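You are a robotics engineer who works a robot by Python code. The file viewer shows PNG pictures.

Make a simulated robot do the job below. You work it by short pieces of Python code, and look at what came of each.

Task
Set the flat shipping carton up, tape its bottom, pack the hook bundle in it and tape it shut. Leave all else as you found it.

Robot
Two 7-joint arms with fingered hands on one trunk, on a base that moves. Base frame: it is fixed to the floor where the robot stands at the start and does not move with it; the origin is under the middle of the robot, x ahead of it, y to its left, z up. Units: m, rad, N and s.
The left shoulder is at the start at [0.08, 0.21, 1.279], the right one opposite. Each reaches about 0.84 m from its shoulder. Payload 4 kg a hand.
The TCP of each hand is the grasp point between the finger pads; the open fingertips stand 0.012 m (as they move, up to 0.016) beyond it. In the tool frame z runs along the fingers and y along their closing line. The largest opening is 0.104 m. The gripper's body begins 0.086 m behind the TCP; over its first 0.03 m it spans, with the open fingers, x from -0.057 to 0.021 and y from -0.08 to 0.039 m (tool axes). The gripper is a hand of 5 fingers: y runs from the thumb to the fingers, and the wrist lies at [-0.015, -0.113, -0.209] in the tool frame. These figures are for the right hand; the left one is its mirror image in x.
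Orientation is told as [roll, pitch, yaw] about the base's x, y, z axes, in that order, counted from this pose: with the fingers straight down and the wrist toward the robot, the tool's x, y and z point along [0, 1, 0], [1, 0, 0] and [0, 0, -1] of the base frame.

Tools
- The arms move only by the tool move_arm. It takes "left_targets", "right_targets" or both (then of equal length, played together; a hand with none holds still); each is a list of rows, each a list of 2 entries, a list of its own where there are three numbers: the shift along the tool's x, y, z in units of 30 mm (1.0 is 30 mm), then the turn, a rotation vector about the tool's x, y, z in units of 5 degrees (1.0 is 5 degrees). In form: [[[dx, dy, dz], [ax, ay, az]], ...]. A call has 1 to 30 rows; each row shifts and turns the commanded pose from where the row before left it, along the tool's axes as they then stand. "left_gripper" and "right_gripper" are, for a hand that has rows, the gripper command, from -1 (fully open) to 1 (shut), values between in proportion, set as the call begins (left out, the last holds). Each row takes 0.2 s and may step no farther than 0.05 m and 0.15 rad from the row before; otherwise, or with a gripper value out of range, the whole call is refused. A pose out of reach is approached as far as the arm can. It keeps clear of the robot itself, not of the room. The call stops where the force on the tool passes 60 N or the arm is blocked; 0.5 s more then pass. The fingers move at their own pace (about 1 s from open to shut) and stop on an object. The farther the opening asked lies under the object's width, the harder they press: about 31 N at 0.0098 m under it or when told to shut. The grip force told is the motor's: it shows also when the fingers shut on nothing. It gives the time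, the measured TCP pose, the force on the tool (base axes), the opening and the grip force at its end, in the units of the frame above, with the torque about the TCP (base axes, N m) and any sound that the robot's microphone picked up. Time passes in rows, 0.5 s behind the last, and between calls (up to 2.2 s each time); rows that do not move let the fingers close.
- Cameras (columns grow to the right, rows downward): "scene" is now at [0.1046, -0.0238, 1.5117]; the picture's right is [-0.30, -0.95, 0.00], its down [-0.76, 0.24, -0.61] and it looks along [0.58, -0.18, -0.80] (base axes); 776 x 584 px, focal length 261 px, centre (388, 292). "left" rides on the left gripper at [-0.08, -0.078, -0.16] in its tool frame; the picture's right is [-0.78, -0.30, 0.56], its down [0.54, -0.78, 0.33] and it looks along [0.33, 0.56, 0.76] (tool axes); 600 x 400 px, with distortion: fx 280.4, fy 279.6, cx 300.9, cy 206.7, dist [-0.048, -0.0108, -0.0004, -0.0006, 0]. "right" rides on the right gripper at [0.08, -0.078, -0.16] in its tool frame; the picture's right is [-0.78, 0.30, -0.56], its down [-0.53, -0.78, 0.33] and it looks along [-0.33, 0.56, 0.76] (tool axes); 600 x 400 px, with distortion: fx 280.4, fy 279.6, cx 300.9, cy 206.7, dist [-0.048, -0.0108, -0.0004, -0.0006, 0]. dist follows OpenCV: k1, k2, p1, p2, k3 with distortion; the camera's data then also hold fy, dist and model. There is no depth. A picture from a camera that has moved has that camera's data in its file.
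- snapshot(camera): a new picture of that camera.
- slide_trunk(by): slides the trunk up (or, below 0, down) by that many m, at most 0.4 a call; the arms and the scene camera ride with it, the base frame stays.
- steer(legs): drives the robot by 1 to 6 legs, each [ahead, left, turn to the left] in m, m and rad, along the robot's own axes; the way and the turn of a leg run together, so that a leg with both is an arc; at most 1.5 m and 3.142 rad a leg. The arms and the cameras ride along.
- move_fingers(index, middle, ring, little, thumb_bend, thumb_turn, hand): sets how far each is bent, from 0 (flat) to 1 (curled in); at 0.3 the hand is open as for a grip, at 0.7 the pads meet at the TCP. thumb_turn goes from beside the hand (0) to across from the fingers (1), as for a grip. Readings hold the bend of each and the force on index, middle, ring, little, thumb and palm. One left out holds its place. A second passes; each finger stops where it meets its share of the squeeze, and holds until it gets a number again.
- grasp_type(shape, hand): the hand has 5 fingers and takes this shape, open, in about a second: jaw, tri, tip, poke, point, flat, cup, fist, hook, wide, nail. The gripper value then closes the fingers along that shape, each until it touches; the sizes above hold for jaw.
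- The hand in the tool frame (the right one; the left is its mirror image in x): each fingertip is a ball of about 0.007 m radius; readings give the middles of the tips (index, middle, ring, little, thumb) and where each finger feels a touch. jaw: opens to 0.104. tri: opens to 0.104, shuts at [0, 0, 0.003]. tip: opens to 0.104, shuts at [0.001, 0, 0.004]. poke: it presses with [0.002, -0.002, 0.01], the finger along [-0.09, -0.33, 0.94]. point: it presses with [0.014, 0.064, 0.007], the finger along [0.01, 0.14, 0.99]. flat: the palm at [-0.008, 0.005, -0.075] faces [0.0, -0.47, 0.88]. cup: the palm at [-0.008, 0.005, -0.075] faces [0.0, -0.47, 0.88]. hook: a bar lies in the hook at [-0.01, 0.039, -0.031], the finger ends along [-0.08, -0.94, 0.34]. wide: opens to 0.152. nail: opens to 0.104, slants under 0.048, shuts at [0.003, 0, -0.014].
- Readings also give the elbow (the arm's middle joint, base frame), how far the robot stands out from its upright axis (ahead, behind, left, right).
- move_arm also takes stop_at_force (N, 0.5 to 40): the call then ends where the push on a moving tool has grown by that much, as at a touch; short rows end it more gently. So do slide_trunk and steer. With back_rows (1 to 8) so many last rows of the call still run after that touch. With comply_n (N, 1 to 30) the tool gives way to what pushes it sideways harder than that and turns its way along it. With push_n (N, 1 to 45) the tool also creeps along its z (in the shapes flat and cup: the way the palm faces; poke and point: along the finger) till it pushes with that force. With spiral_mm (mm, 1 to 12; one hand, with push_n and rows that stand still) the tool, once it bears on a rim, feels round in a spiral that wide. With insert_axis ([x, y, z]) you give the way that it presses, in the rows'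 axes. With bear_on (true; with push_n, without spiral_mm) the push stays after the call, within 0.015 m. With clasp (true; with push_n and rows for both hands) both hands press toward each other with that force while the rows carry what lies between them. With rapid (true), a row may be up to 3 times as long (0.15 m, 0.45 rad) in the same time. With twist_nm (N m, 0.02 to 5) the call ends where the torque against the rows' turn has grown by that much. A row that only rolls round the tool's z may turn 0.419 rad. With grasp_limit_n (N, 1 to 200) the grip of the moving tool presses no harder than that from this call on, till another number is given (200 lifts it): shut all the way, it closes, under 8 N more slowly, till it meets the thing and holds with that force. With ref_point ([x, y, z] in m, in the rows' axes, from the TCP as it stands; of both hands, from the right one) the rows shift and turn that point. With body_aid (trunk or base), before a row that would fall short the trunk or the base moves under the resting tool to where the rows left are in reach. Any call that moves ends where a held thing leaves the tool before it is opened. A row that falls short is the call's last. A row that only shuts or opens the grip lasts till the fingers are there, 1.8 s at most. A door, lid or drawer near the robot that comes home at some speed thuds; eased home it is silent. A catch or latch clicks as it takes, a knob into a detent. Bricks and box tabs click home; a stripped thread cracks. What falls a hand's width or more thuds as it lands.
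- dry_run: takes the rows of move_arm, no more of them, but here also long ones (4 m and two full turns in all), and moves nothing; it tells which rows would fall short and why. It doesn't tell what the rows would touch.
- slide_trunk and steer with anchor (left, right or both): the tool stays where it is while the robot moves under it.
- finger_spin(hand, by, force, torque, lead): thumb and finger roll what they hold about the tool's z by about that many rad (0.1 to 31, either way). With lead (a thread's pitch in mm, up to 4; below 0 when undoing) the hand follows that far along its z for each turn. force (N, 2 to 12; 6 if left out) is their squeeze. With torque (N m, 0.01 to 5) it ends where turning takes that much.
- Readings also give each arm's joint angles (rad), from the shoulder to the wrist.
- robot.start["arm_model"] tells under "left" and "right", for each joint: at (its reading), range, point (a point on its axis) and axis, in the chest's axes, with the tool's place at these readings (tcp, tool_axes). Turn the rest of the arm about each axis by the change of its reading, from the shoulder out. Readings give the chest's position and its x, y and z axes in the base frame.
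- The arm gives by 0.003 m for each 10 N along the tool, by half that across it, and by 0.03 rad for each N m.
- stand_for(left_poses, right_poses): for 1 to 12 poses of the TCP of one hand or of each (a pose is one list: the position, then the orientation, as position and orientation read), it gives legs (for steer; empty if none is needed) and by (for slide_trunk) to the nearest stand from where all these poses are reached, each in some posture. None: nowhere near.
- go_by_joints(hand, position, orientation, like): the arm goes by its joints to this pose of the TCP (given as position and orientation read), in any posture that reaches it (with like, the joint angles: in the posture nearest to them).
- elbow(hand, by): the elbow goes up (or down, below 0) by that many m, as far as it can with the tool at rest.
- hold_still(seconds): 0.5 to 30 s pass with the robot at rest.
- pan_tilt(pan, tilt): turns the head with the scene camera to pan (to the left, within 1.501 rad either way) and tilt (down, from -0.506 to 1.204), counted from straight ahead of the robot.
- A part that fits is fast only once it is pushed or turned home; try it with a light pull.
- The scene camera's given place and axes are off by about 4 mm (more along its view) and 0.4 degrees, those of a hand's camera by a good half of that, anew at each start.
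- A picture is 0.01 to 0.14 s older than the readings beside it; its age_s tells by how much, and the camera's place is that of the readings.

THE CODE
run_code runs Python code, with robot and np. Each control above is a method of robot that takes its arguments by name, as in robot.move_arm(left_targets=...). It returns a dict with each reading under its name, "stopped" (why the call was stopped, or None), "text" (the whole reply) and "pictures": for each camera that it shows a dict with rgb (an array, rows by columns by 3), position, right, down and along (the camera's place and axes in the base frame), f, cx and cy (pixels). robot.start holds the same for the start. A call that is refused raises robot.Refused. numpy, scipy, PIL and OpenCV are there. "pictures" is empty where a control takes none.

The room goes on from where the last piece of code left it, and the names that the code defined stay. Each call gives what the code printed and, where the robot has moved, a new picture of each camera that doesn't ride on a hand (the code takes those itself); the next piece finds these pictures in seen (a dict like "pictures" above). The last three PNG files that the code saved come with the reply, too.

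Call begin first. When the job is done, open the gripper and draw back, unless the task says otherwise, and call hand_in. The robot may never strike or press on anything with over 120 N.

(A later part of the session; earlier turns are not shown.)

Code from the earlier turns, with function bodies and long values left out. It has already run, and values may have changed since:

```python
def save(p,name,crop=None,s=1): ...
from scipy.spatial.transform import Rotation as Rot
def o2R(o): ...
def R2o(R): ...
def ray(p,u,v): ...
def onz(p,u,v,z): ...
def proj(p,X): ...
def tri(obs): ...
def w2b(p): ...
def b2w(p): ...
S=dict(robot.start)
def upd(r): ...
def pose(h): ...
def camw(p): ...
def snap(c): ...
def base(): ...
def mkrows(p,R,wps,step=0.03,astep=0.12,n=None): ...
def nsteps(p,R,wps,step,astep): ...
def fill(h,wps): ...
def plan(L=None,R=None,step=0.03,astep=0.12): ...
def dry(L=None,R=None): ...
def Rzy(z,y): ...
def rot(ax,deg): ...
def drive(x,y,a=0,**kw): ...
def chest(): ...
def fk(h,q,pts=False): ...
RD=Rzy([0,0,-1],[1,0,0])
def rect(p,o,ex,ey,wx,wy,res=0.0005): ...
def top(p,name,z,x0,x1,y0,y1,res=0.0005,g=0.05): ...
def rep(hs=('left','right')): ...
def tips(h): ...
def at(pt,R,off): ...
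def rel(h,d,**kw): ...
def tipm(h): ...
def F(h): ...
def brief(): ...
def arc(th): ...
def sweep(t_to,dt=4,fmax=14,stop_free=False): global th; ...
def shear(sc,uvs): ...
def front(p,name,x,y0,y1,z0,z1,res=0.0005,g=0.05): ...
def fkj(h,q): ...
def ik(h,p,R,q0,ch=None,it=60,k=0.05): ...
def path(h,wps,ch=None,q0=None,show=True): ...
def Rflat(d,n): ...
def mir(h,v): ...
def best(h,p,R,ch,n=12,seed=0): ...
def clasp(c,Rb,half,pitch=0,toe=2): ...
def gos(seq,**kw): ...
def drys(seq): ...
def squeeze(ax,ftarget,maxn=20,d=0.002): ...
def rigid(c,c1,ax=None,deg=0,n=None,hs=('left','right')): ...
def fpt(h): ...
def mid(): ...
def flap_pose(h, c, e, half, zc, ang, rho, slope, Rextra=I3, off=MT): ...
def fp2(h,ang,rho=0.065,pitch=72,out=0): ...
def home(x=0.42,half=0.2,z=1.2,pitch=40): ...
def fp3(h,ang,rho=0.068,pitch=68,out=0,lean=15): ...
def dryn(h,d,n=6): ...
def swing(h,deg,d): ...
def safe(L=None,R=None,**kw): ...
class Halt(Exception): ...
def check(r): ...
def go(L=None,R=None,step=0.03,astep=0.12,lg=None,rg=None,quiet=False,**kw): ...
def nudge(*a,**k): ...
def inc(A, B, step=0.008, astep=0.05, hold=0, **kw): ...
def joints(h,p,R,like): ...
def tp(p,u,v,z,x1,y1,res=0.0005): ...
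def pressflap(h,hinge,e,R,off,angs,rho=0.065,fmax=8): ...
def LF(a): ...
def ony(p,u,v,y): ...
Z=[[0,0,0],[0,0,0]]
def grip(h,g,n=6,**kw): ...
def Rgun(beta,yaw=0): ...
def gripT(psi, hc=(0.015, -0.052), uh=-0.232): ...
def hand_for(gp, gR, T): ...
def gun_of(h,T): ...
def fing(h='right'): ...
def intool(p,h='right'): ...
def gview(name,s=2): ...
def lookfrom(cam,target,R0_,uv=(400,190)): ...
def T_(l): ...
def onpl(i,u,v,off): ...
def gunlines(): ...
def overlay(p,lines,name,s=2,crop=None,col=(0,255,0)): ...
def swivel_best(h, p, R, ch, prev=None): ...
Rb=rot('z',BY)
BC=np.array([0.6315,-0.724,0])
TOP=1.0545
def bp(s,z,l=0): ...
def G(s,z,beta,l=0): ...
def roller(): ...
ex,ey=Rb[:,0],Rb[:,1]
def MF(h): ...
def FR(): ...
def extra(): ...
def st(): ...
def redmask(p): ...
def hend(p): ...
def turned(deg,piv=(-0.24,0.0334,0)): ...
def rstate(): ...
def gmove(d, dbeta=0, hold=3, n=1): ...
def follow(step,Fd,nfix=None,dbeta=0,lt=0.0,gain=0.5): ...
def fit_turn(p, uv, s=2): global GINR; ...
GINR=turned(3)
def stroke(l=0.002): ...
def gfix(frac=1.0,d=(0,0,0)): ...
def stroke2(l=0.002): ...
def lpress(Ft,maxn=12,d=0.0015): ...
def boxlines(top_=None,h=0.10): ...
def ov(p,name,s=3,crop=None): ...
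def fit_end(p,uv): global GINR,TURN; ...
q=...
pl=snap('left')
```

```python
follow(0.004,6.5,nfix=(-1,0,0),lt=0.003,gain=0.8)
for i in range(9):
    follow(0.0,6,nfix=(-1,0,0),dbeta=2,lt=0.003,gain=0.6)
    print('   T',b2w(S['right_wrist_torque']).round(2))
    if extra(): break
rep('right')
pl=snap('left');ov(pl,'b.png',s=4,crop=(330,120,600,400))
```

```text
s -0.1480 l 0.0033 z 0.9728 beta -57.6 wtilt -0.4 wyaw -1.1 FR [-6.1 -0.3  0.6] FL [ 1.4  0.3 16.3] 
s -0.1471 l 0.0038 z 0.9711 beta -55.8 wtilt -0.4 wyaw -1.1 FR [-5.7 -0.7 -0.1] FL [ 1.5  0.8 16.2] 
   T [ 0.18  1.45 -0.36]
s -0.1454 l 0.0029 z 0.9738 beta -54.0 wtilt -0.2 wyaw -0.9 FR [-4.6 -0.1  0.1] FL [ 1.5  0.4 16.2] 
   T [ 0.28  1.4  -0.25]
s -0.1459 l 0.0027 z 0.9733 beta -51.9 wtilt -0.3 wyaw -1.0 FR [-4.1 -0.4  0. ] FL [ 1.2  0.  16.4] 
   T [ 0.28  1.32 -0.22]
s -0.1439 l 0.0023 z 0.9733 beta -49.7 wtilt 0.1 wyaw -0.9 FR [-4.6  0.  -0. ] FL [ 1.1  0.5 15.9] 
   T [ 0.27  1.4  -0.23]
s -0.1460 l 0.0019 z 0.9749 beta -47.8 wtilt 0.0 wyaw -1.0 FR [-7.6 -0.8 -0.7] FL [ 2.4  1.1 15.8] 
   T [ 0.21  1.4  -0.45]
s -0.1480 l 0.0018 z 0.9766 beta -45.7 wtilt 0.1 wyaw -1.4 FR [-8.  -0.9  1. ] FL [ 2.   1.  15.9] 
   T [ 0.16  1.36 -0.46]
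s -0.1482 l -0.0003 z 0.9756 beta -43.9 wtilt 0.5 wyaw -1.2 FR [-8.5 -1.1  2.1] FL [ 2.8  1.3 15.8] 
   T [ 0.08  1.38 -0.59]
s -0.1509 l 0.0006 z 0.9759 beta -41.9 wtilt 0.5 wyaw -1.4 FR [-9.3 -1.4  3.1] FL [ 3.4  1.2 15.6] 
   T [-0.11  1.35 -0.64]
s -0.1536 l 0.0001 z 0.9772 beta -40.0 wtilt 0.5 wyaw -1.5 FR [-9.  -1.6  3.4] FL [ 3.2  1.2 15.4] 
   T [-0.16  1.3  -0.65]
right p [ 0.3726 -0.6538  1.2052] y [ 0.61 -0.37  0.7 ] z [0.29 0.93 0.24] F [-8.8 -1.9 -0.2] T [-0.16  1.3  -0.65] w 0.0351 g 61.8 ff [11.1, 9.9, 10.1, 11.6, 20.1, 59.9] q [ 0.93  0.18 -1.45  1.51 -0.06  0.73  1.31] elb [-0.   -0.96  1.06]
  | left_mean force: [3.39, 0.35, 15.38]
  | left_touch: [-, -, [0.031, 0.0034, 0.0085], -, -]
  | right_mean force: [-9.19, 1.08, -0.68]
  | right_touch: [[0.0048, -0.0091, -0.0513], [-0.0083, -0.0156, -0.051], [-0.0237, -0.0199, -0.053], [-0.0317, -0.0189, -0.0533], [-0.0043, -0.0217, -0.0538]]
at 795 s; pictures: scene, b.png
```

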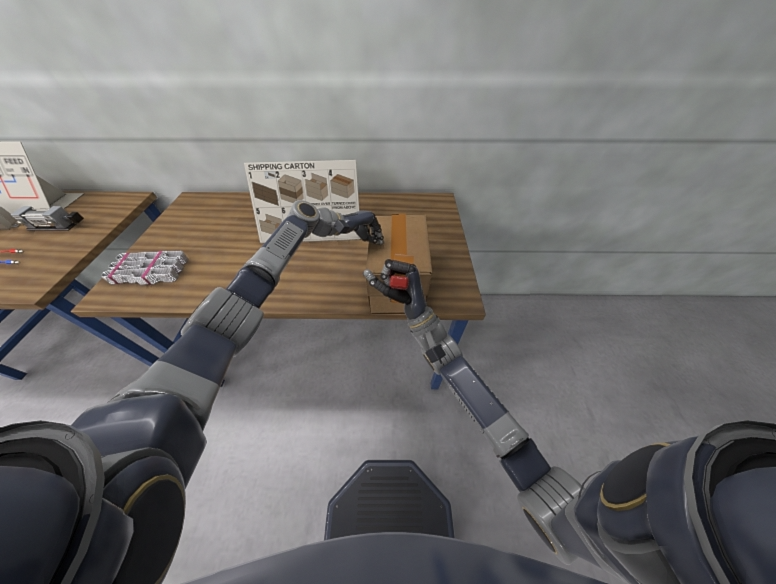

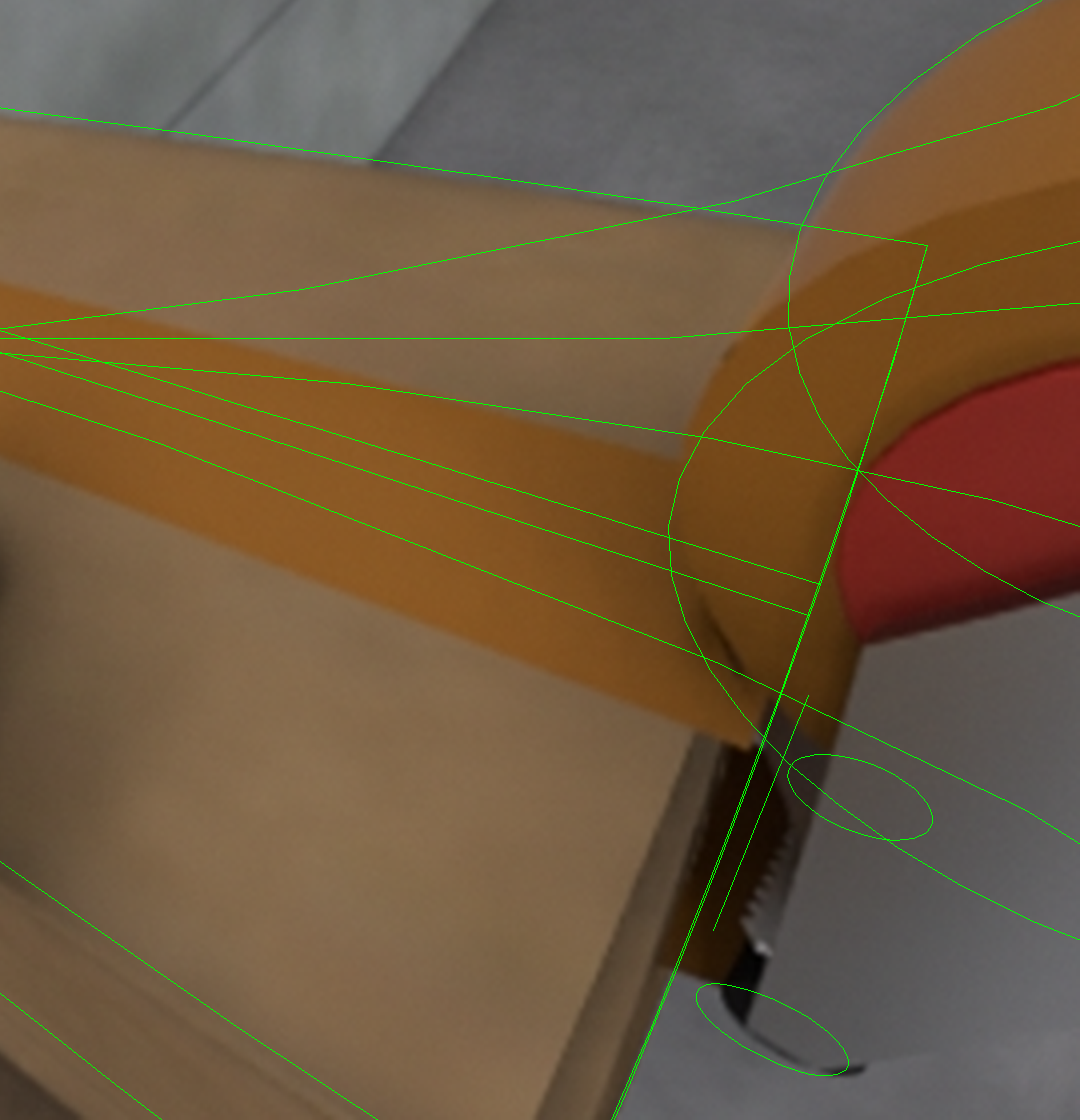

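```python
gmove([-0.002,0,0],dbeta=-8,n=5);st()
gmove([-0.008,0,0.004],dbeta=-5,n=4);st()
pl=snap('left');save(pl,'a.png',crop=(380,170,600,400),s=5)
for i in range(3):
    gmove([-0.006,0,0.008],n=2,hold=4);st()
pl=snap('left');save(pl,'b.png',crop=(380,170,600,400),s=5)
```

```text
s -0.1465 l 0.0032 z 0.9797 beta -49.5 wtilt 0.0 wyaw -0.5 FR [-0.2 -0.4  0.2] FL [ 2.   0.1 16.9] 
s -0.1574 l 0.0047 z 0.9801 beta -54.3 wtilt -0.1 wyaw -0.7 FR [-0.1  0.   0. ] FL [ 1.6  0.5 16.4] 
s -0.1626 l 0.0027 z 0.9901 beta -54.3 wtilt -0.1 wyaw -0.6 FR [ 0.3 -0.5 -0.1] FL [ 1.6  0.2 16.9] 
s -0.1671 l 0.0031 z 0.9968 beta -54.3 wtilt -0.1 wyaw -0.6 FR [0.3 0.  0.1] FL [ 1.8  0.5 17.1] 
s -0.1747 l 0.0027 z 1.0049 beta -54.3 wtilt -0.1 wyaw -0.6 FR [ 0.6 -0.2  0.2] FL [ 2.3  0.6 17. ]
at 802 s; pictures: scene, a.png, b.png
```

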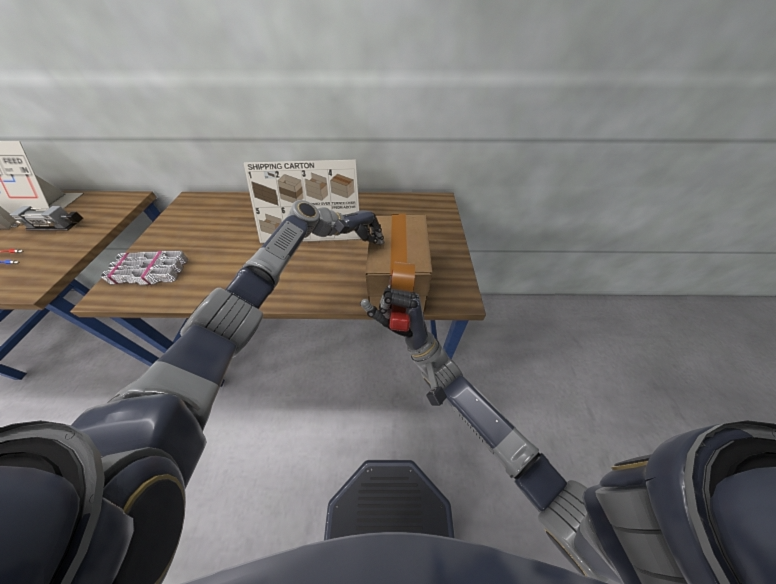

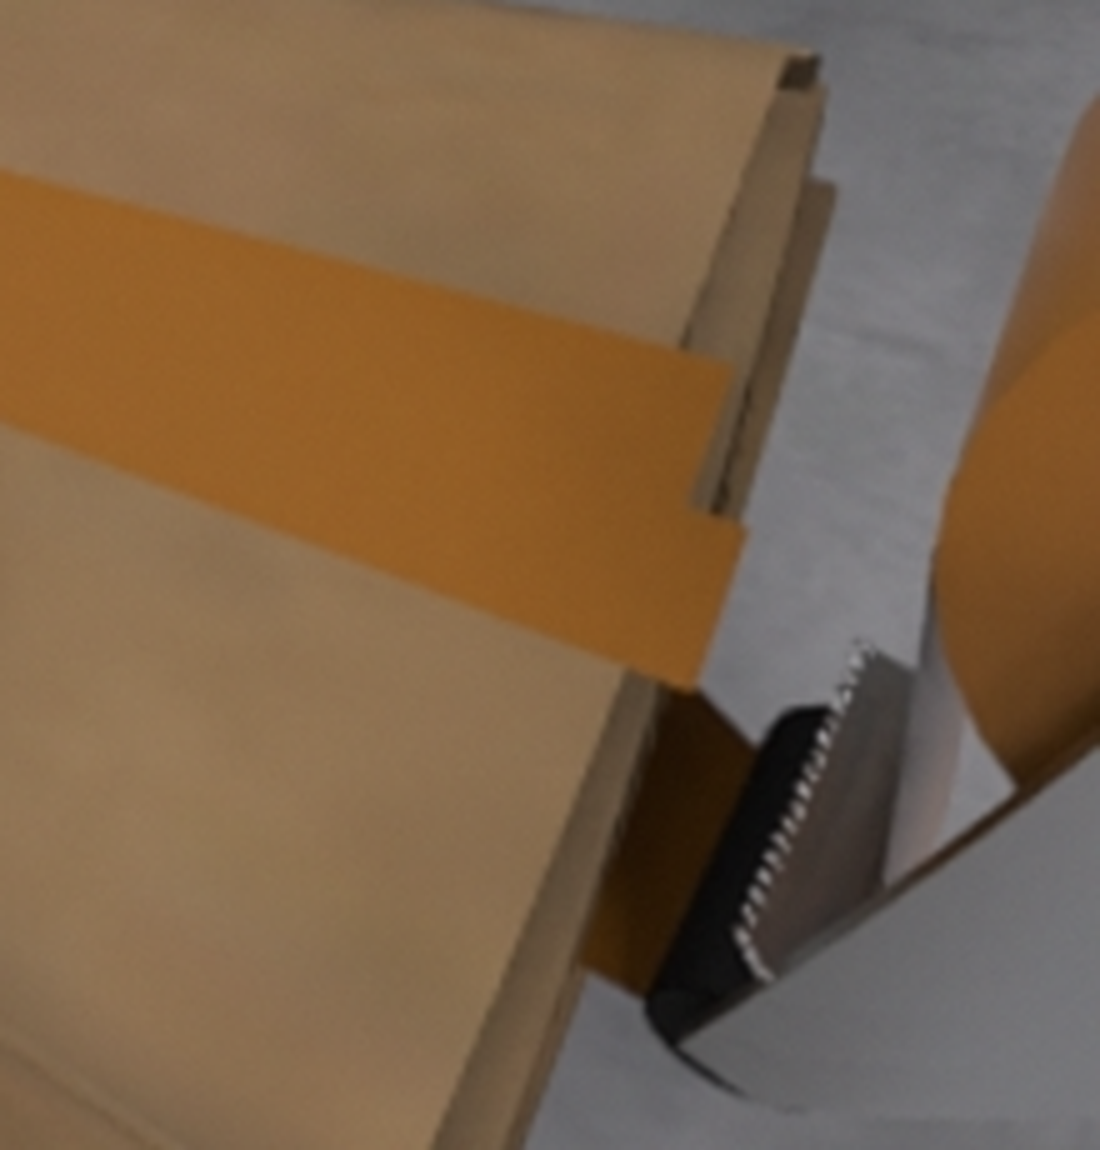

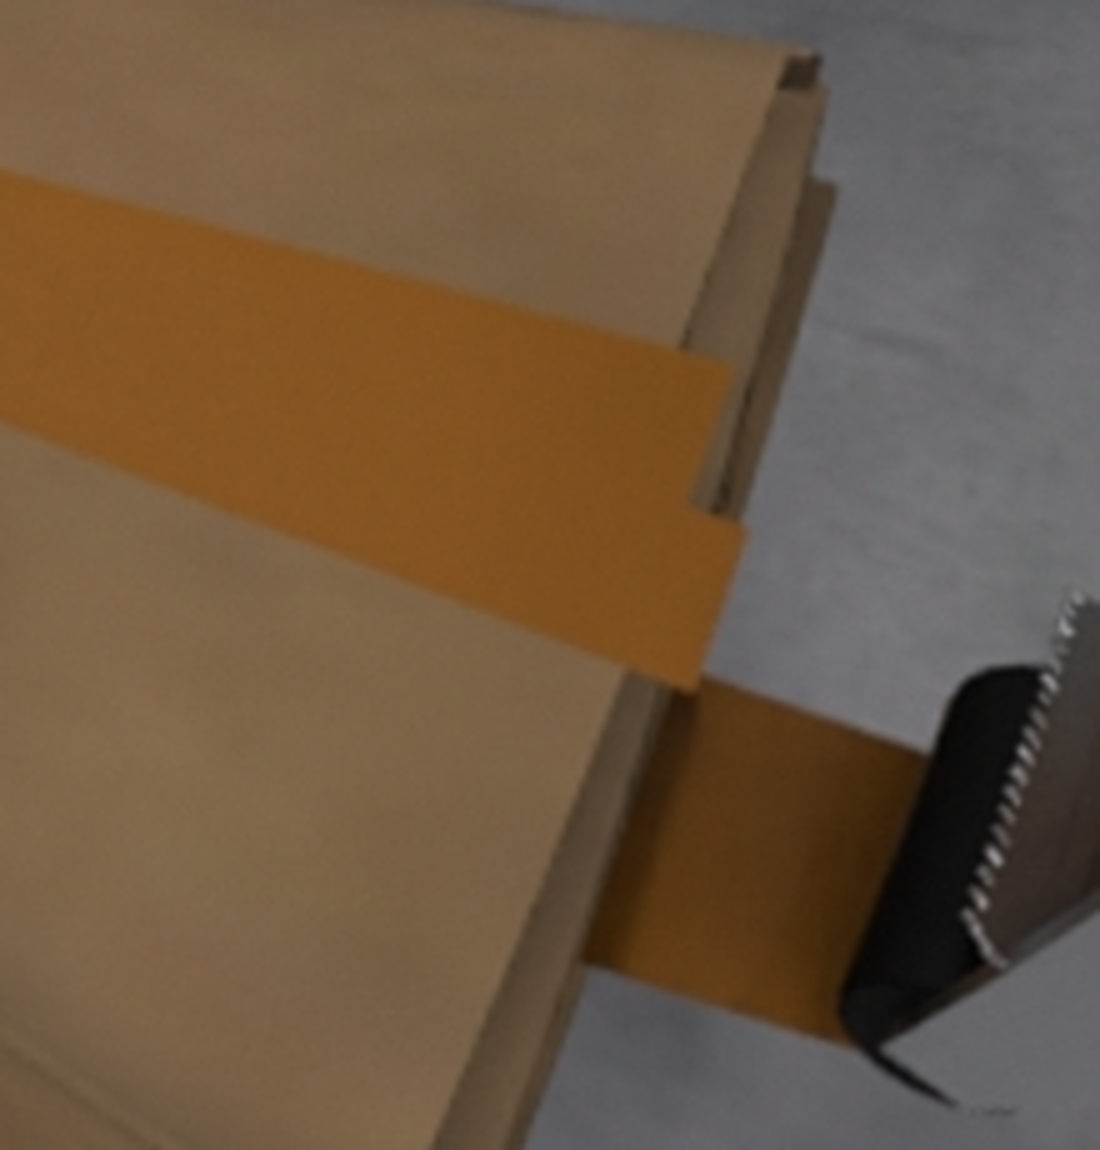

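```python
def px(u,v,crop=(380,170),s=5): return (crop[0]+u/s-.5,crop[1]+v/s-.5)
def bq(X): return Rb.T@(np.array(X)-BC)
for nm,uv in (('tapeL0',(0,422)),('tapeL1',(627,668)),('tapeLend',(697,692)),('tapeR0',(0,168)),('tapeR1',(683,348)),('flapcorner',(785,50)),('edge',(425,1148))):
    print(nm,bq(onz(pl,*px(*uv),TOP)).round(4))
o,d=ray(pl,*px(583,962));o=bq(o);d=Rb.T@d
for l in(0.018,0.022,0.026,0.03): print('P',(o+d*(l-o[1])/d[1]).round(4))
o,d=ray(pl,*px(862,1048));o=bq(o);d=Rb.T@d
for l in(0.022,0.027): print('atroller',(o+d*(l-o[1])/d[1]).round(4))
o,d=ray(pl,*px(968,918));o=bq(o);d=Rb.T@d
for l in(0.022,0.027): print('blade',(o+d*(l-o[1])/d[1]).round(4))
gp,gR=gun_of('right',GINR);print('model blade',bq(gp+gR@[-0.0105,0.0262,-0.025]),'cam',o)
ov(pl,'b.png',s=3)
```

```text
tapeL0 [-0.0537  0.0271  1.0545]
tapeL1 [-0.1304  0.0264  1.0545]
tapeLend [-0.137   0.026   1.0545]
tapeR0 [-0.0259 -0.0203  1.0545]
tapeR1 [-0.1237 -0.0215  1.0545]
flapcorner [-0.1219 -0.0871  1.0545]
edge [-0.1306  0.0823  1.0545]
P [-0.1357  0.018   0.9631]
P [-0.1357  0.022   0.972 ]
P [-0.1358  0.026   0.9808]
P [-0.1358  0.03    0.9897]
atroller [-0.1683  0.022   0.986 ]
atroller [-0.1668  0.027   0.9964]
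blade [-0.1687  0.022   1.0265]
blade [-0.1673  0.027   1.035 ]
model blade [-0.1677  0.0276  1.0323] cam [-0.1371  0.1298  1.2111]
at 802 s; pictures: b.png
```

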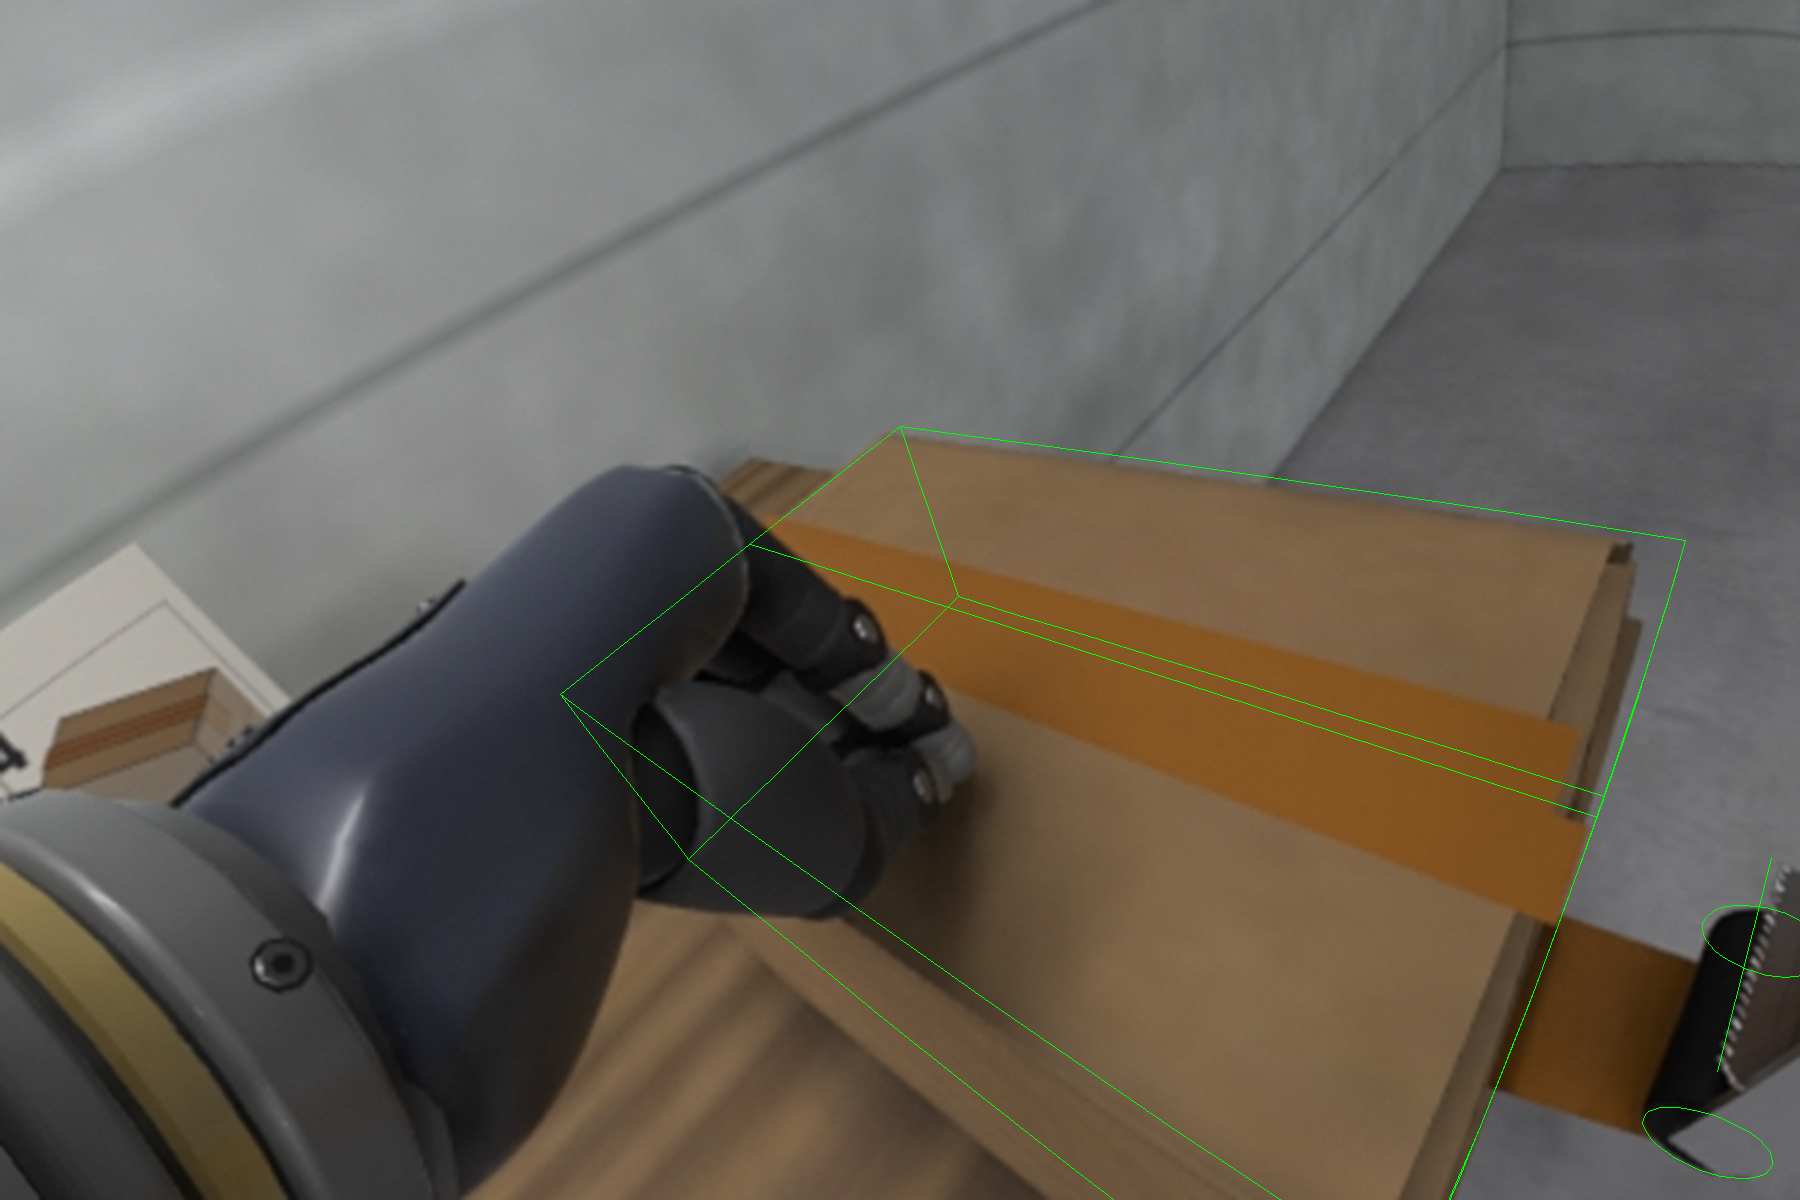

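```python
def gfix(frac=1.0,d=(0,0,0),yaw=0):
    p,R=pose('right');c,gR=gun_of('right',GINR);w=gR[:,2];ax=np.cross(w,-(rot('z',yaw)@ey));Gm=Rot.from_rotvec(ax*frac).as_matrix()
    r=upd(robot.move_arm(right_targets=mkrows(p,R,[(c+Rb@np.array(d,float)+Gm@(p-c),Gm@R)],n=[2])+[Z]*3));check(r);st()
gfix(1,yaw=2.5)
gmove([0.022,0,-0.008],dbeta=-8,n=6);st()
for i in range(10):
    gmove([0.002,0,0]);st()
    if FR()[0]<-5: break
for i in range(9):
    q,b,R=rstate()
    if q[2]>1.036: break
    follow(-0.006,6.5,nfix=(-1,0,0),lt=0.003,gain=0.8)
pl=snap('left');ov(pl,'b.png',s=4,crop=(330,120,600,400))
```

```text
s -0.1752 l 0.0026 z 1.0043 beta -54.2 wtilt -0.0 wyaw 2.3 FR [-0.  -0.1  0. ] FL [ 1.9  0.6 16.8] 
s -0.1524 l 0.0041 z 0.9970 beta -62.3 wtilt 0.3 wyaw 2.5 FR [-0.2 -0.3 -0.1] FL [ 1.6  0.5 17.1] 
s -0.1511 l 0.0032 z 0.9969 beta -62.3 wtilt 0.3 wyaw 2.5 FR [-0.1  0.3 -0.1] FL [ 2.1  0.4 16.8] 
s -0.1479 l 0.0039 z 0.9985 beta -62.3 wtilt 0.3 wyaw 2.5 FR [ 0.2 -0.2 -0.1] FL [ 2.   0.7 17. ] 
s -0.1458 l 0.0045 z 0.9987 beta -62.3 wtilt 0.3 wyaw 2.5 FR [ 0.6 -0.1  0.1] FL [ 1.6  0.7 17. ] 
s -0.1457 l 0.0028 z 0.9956 beta -62.1 wtilt 0.3 wyaw 2.3 FR [-0.7 -0.2  0. ] FL [ 2.   0.1 17.3] 
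s -0.1424 l 0.0029 z 0.9951 beta -61.8 wtilt 0.3 wyaw 2.3 FR [-2.6 -0.1  0. ] FL [ 2.1  0.5 16.8] 
s -0.1437 l 0.0026 z 0.9928 beta -61.2 wtilt 0.1 wyaw 2.1 FR [-3.4 -0.2  0.2] FL [ 2.6  0.8 16.8] 
s -0.1418 l 0.0039 z 0.9931 beta -60.9 wtilt 0.2 wyaw 2.1 FR [-4.8 -0.3  0.9] FL [ 2.7  0.7 16.2] 
s -0.1408 l 0.0037 z 0.9921 beta -60.6 wtilt 0.3 wyaw 2.2 FR [-5.6 -0.1  0.8] FL [ 2.7  0.7 16.3] 
s -0.1402 l 0.0026 z 0.9967 beta -60.6 wtilt 0.2 wyaw 2.1 FR [-4.8 -0.2 -0. ] FL [ 2.3  0.6 16.6] 
s -0.1384 l 0.0042 z 1.0029 beta -60.5 wtilt 0.2 wyaw 2.2 FR [-5.  -0.2 -0.3] FL [ 2.3  0.2 16.6] 
s -0.1383 l 0.0037 z 1.0099 beta -60.5 wtilt 0.2 wyaw 2.1 FR [-5.  -0.2 -0.5] FL [ 2.6  0.3 16.4] 
s -0.1378 l 0.0032 z 1.0152 beta -60.6 wtilt 0.2 wyaw 2.2 FR [-4.9 -0.6 -0.4] FL [ 2.4  0.6 16.1] 
s -0.1382 l 0.0018 z 1.0211 beta -60.4 wtilt 0.2 wyaw 2.1 FR [-5.2 -0.4 -0.4] FL [ 2.6  0.3 16.6] 
s -0.1367 l 0.0036 z 1.0264 beta -60.3 wtilt 0.1 wyaw 2.1 FR [-5.3 -0.7 -0.4] FL [ 2.6  0.5 16.7] ['heard: rip']
s -0.1373 l 0.0034 z 1.0344 beta -60.5 wtilt 0.1 wyaw 2.1 FR [-5.9 -0.2 -0.3] FL [ 2.8  0.6 16.4] 
s -0.1362 l 0.0046 z 1.0408 beta -60.5 wtilt 0.1 wyaw 2.3 FR [-5.5 -0.1 -0.3] FL [ 2.7  0.6 16. ]
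at 821 s; pictures: scene, b.png
```

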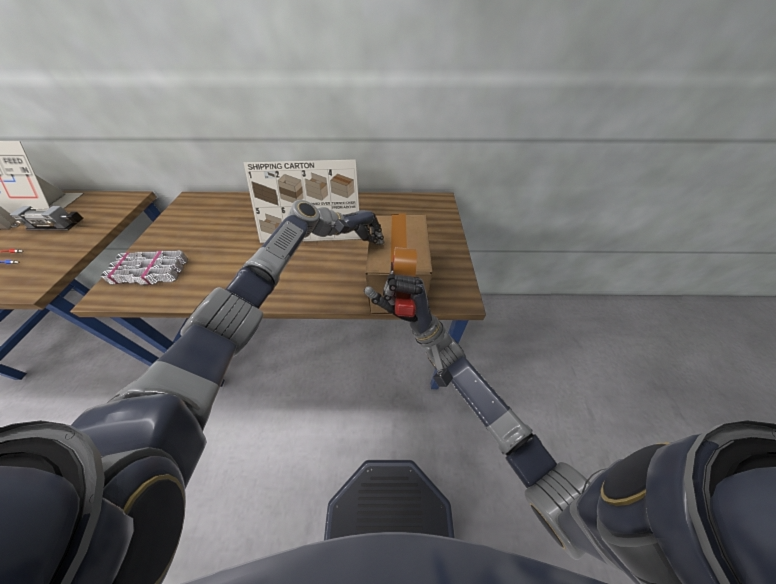

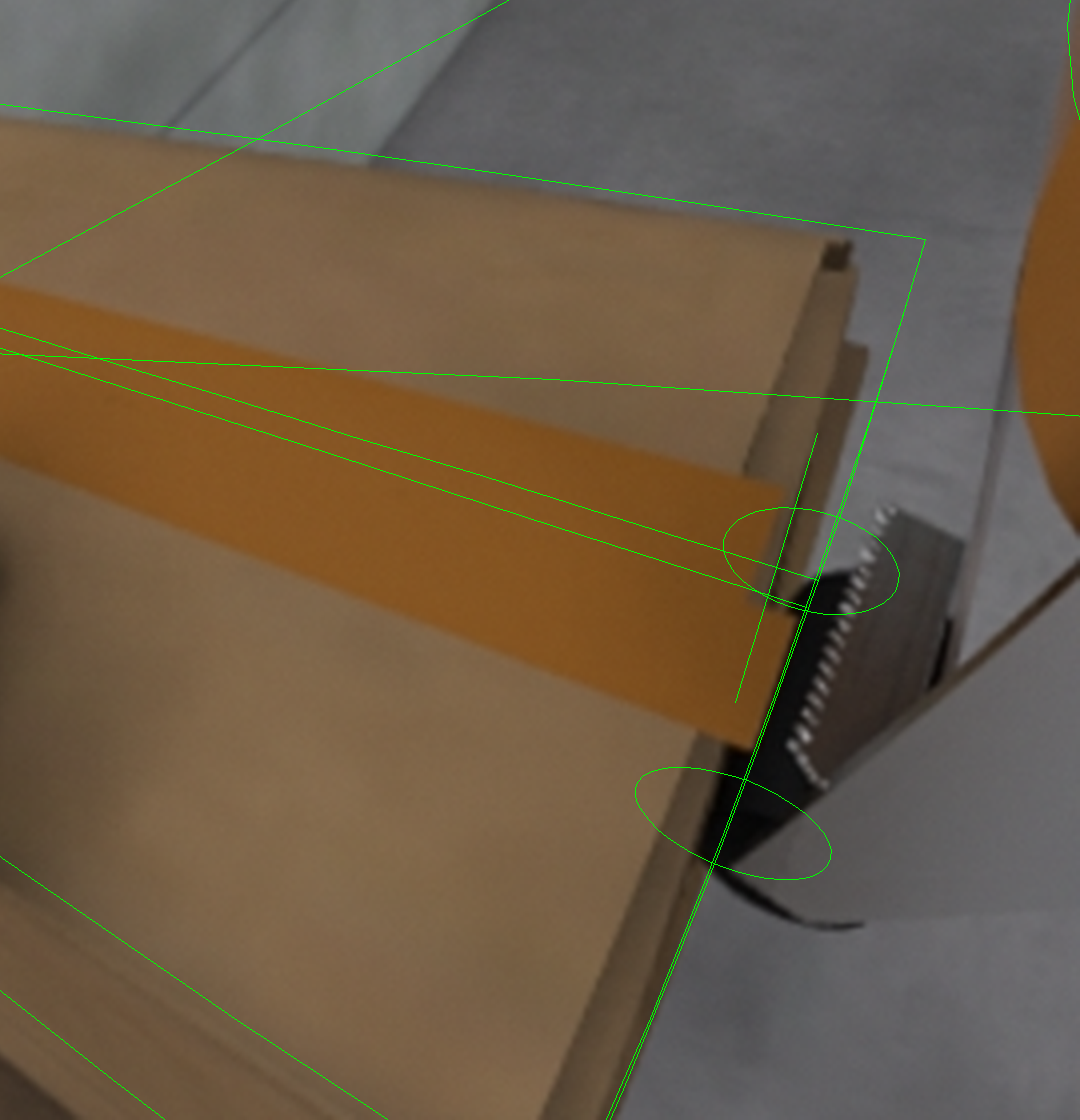

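```python
fit_end(pl,(330+795/4-.5,120+868/4-.5))
for i in range(3):
    q,b,R=rstate()
    if q[2]>1.040: break
    follow(-0.004,6.5,nfix=(-1,0,0),lt=0.003,gain=0.8)
gmove([-0.012,0,0.0],n=3);st()
gmove([-0.02,0,-0.015],n=4);st()
pl=snap('left');save(pl,'b.png',crop=(380,170,600,400),s=5)
```

```text
turn (np.float64(5.273047870972824), np.float64(-6.000000000000032)) s -0.1442 l 0.0043 z 1.0309 beta -57.5 wtilt 0.1 wyaw 2.3
s -0.1430 l 0.0034 z 1.0336 beta -57.5 wtilt 0.1 wyaw 2.3 FR [-5.9 -0.6 -0.6] FL [ 2.7  0.7 16.2] 
s -0.1437 l 0.0017 z 1.0383 beta -57.6 wtilt 0.1 wyaw 2.3 FR [-5.2 -0.4 -0.8] FL [ 2.8  0.5 16.6] 
s -0.1440 l 0.0030 z 1.0416 beta -57.3 wtilt 0.0 wyaw 2.2 FR [-5.5 -0.6 -0.8] FL [ 2.6  1.  16.3] ['heard: rip']
s -0.1486 l 0.0056 z 1.0463 beta -59.5 wtilt 0.2 wyaw 2.5 FR [-0.2 -0.2  0.1] FL [ 2.   0.2 16.9] 
s -0.1706 l 0.0033 z 1.0309 beta -59.1 wtilt 0.2 wyaw 2.5 FR [-0.5 -0.2 -0.1] FL [ 2.   0.1 16.9]
at 827 s; pictures: scene, b.png
```

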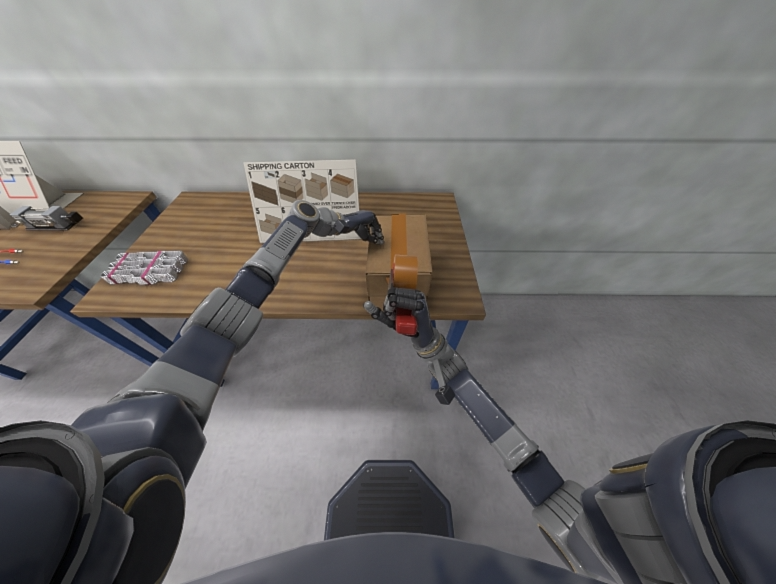

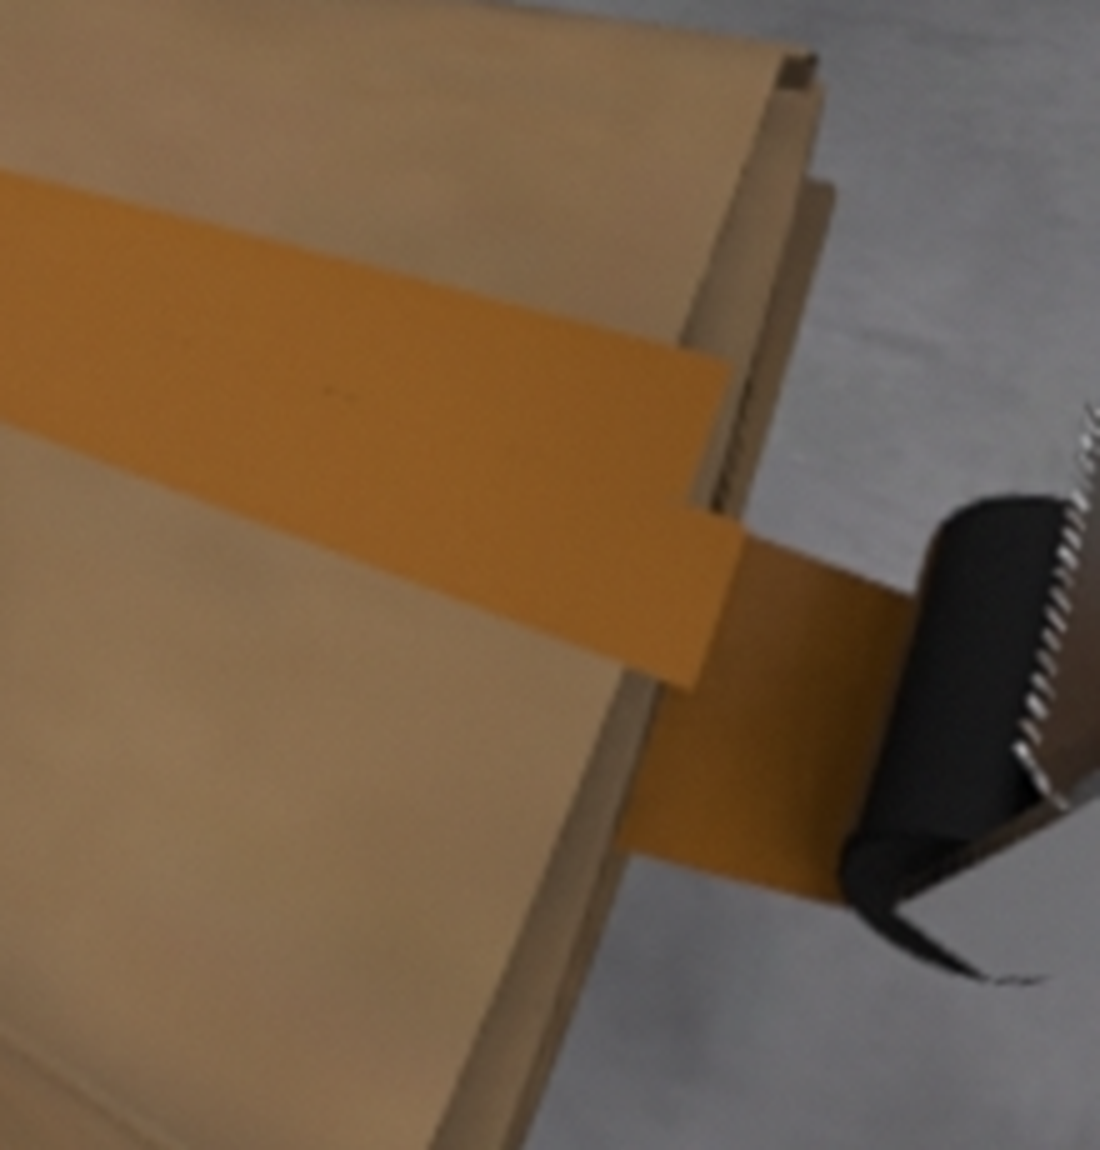

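```python
def onl(p,uv,l):
    o,d=ray(p,*uv);o=bq(o);d=Rb.T@d;return (o+d*(l-o[1])/d[1]).round(4)
for l in(0.024,0.027,0.03):print('P',onl(pl,px(617,850),l),'blade',onl(pl,px(1018,748),l))
gp,gR=gun_of('right',GINR);print('model blade',bq(gp+gR@[-0.0105,0.0262,-0.025]))
def cutgeo(C,beta,P,E):
    b=np.radians(beta);u=np.array([-np.sin(b),-np.cos(b)]);v=np.array([np.cos(b),-np.sin(b)])
    C=np.array(C);P=np.array(P);B=C-0.0105*u+0.0262*v;Rc=C-0.1052*u+0.0604*v
    d=P-C;L=np.linalg.norm(d);g=np.arctan2(d[1],d[0])+np.arcsin(min(1,0.012/L))
    t=np.array([np.cos(g),np.sin(g)]);n=np.array([-t[1],t[0]])
    pen=-(B-P)@n
    dx=E[0]-Rc[0];dz=Rc[1]-E[1]
    clr=(dx if dz<0 else (dz if dx<0 else np.hypot(dx,dz)))-0.053
    return dict(phi=np.degrees(g)+beta,pen=pen,tail=(P-B)@t,roll=clr,bladegap=E[0]-B[0],rollergap=E[0]-C[0]-0.012)
for zp in(1.015,1.025):
  P=(-0.133,zp);E=(-0.133,TOP)
  for beta in(-30,-20,-10,0,10):
    bs=None
    for x in np.arange(-0.2,-0.145,0.001):
        for z in np.arange(0.95,1.03,0.001):
            g=cutgeo((x,z),beta,P,E)
            if g['roll']>0.002 and g['bladegap']>0.002 and g['tail']>0.002 and (bs is None or g['pen']>bs[0]['pen']): bs=(g,x,z)
    if bs: print(zp,beta,round(bs[1],3),round(bs[2],3),{k:round(float(v),4) for k,v in bs[0].items()})
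```

```text
P [-0.135   0.024   1.0116] blade [-0.1632  0.024   1.0625]
P [-0.1351  0.027   1.0173] blade [-0.1625  0.027   1.0667]
P [-0.1351  0.03    1.023 ] blade [-0.1617  0.03    1.071 ]
model blade [-0.1673  0.0285  1.0587]
1.015 -30 -0.153 0.985 {'phi': 45.75, 'pen': -0.0006, 'tail': 0.0082, 'roll': 0.0026, 'bladegap': 0.0026, 'rollergap': 0.008}
1.015 -20 -0.157 0.99 {'phi': 46.4282, 'pen': -0.0003, 'tail': 0.0068, 'roll': 0.0021, 'bladegap': 0.003, 'rollergap': 0.012}
1.015 -10 -0.159 0.996 {'phi': 48.0368, 'pen': 0.0005, 'tail': 0.0046, 'roll': 0.0026, 'bladegap': 0.002, 'rollergap': 0.014}
1.015 0 -0.163 1.005 {'phi': 40.736, 'pen': -0.0029, 'tail': 0.0026, 'roll': 0.0027, 'bladegap': 0.0038, 'rollergap': 0.018}
1.015 10 -0.166 1.017 {'phi': 27.8145, 'pen': -0.0091, 'tail': 0.0027, 'roll': 0.0026, 'bladegap': 0.0054, 'rollergap': 0.021}
1.025 -30 -0.153 0.985 {'phi': 48.9998, 'pen': 0.0009, 'tail': 0.018, 'roll': 0.0026, 'bladegap': 0.0026, 'rollergap': 0.008}
1.025 -20 -0.157 0.99 {'phi': 51.9863, 'pen': 0.0022, 'tail': 0.0163, 'roll': 0.0021, 'bladegap': 0.003, 'rollergap': 0.012}
1.025 -10 -0.159 0.996 {'phi': 56.0668, 'pen': 0.0039, 'tail': 0.0137, 'roll': 0.0026, 'bladegap': 0.002, 'rollergap': 0.014}
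1.025 0 -0.162 1.005 {'phi': 54.5081, 'pen': 0.0032, 'tail': 0.0094, 'roll': 0.0027, 'bladegap': 0.0028, 'rollergap': 0.017}
1.025 10 -0.163 1.017 {'phi': 47.6679, 'pen': 0.0003, 'tail': 0.0032, 'roll': 0.0026, 'bladegap': 0.0024, 'rollergap': 0.018}
at 827 s; pictures: none, as the robot has not moved
```

```python
RLH2=rot('x',-42)@rot('z',-40)@RD
p,R=pose('left');go(L=[(p+[0,0,0.015],R)],step=0.005,quiet=True)
safe(L=[(bp(-0.025,1.085,0.055),RLH2)],quiet=True)
r=go(L=[(bp(-0.025,1.06,0.055),RLH2)],step=0.004,stop_at_force=4,quiet=True)
lpress(14)
print('cam',bq(pose('left')[0]+pose('left')[1]@[-0.08,-0.078,-0.16]),'tips',[bq(t).round(3) for t in tips('left')])
p,R=G(-0.16,0.996,-10,0.003)['right'];print('right tips',[bq(p+R@t).round(3) for t in np.array(S['right_fingertips'])])
dry(R=[G(-0.17,1.0,-40,0.003)['right'],G(-0.16,0.996,-10,0.003)['right'],G(-0.165,1.0,5,0.003)['right']])
pl=snap('left');ov(pl,'b.png',s=3)
```

```text
left p [ 0.6078 -0.6682  1.0751] y [ 0.77 -0.48  0.43] z [ 0.   -0.67 -0.74] F [0.1 0.1 0.2] T [ 0.03 -0.02 -0.01] w 0.0 g 31.0 ff [0.0, 0.1, 1.2, 0.0, 0.0, 0.0] q [ 0.17  1.09 -0.67  0.42  1.84 -0.96 -0.93] elb [ 0.23 -0.43  1.2 ]
STOPPED stopped in row 6 (left hand): the force on the tool changed by as much as was asked; the commanded pose now lies on the row's line, as far along as the tool got
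  | left_touch: [-, -, [0.031, 0.0017, 0.0078], -, -]
  | right_touch: [[0.005, -0.0099, -0.0514], [-0.0076, -0.015, -0.0507], [-0.0244, -0.0203, -0.0525], [-0.0327, -0.0188, -0.0525], [-0.0043, -0.0223, -0.0537]]
  | stopped in row 6 (left hand): the force on the tool changed by as much as was asked; the commanded pose now lies on the row's line, as far along as the tool got
left [ 0.6088 -0.667   1.0746] [-1.7 -0.6 14.3] [0.0, 0.0, 14.6, 0.0, 0.1, 0.0]
cam [-0.1397  0.1526  1.1989] tips [array([-0.025,  0.049,  1.077]), array([-0.017,  0.061,  1.068]), array([-0.003,  0.07 ,  1.062]), array([0.006, 0.087, 1.064]), array([-0.024,  0.056,  1.074])]
right tips [array([-0.167,  0.022,  1.244]), array([-0.164,  0.024,  1.231]), array([-0.166,  0.023,  1.216]), array([-0.161,  0.021,  1.207]), array([-0.147,  0.068,  1.239])]
every row is in reach
right fingertips at the last pose, as now bent (base frame): [[0.33, -0.809, 1.242], [0.329, -0.807, 1.228], [0.324, -0.806, 1.214], [0.325, -0.808, 1.203], [0.359, -0.769, 1.231]]
at 837 s; pictures: scene, b.png
```

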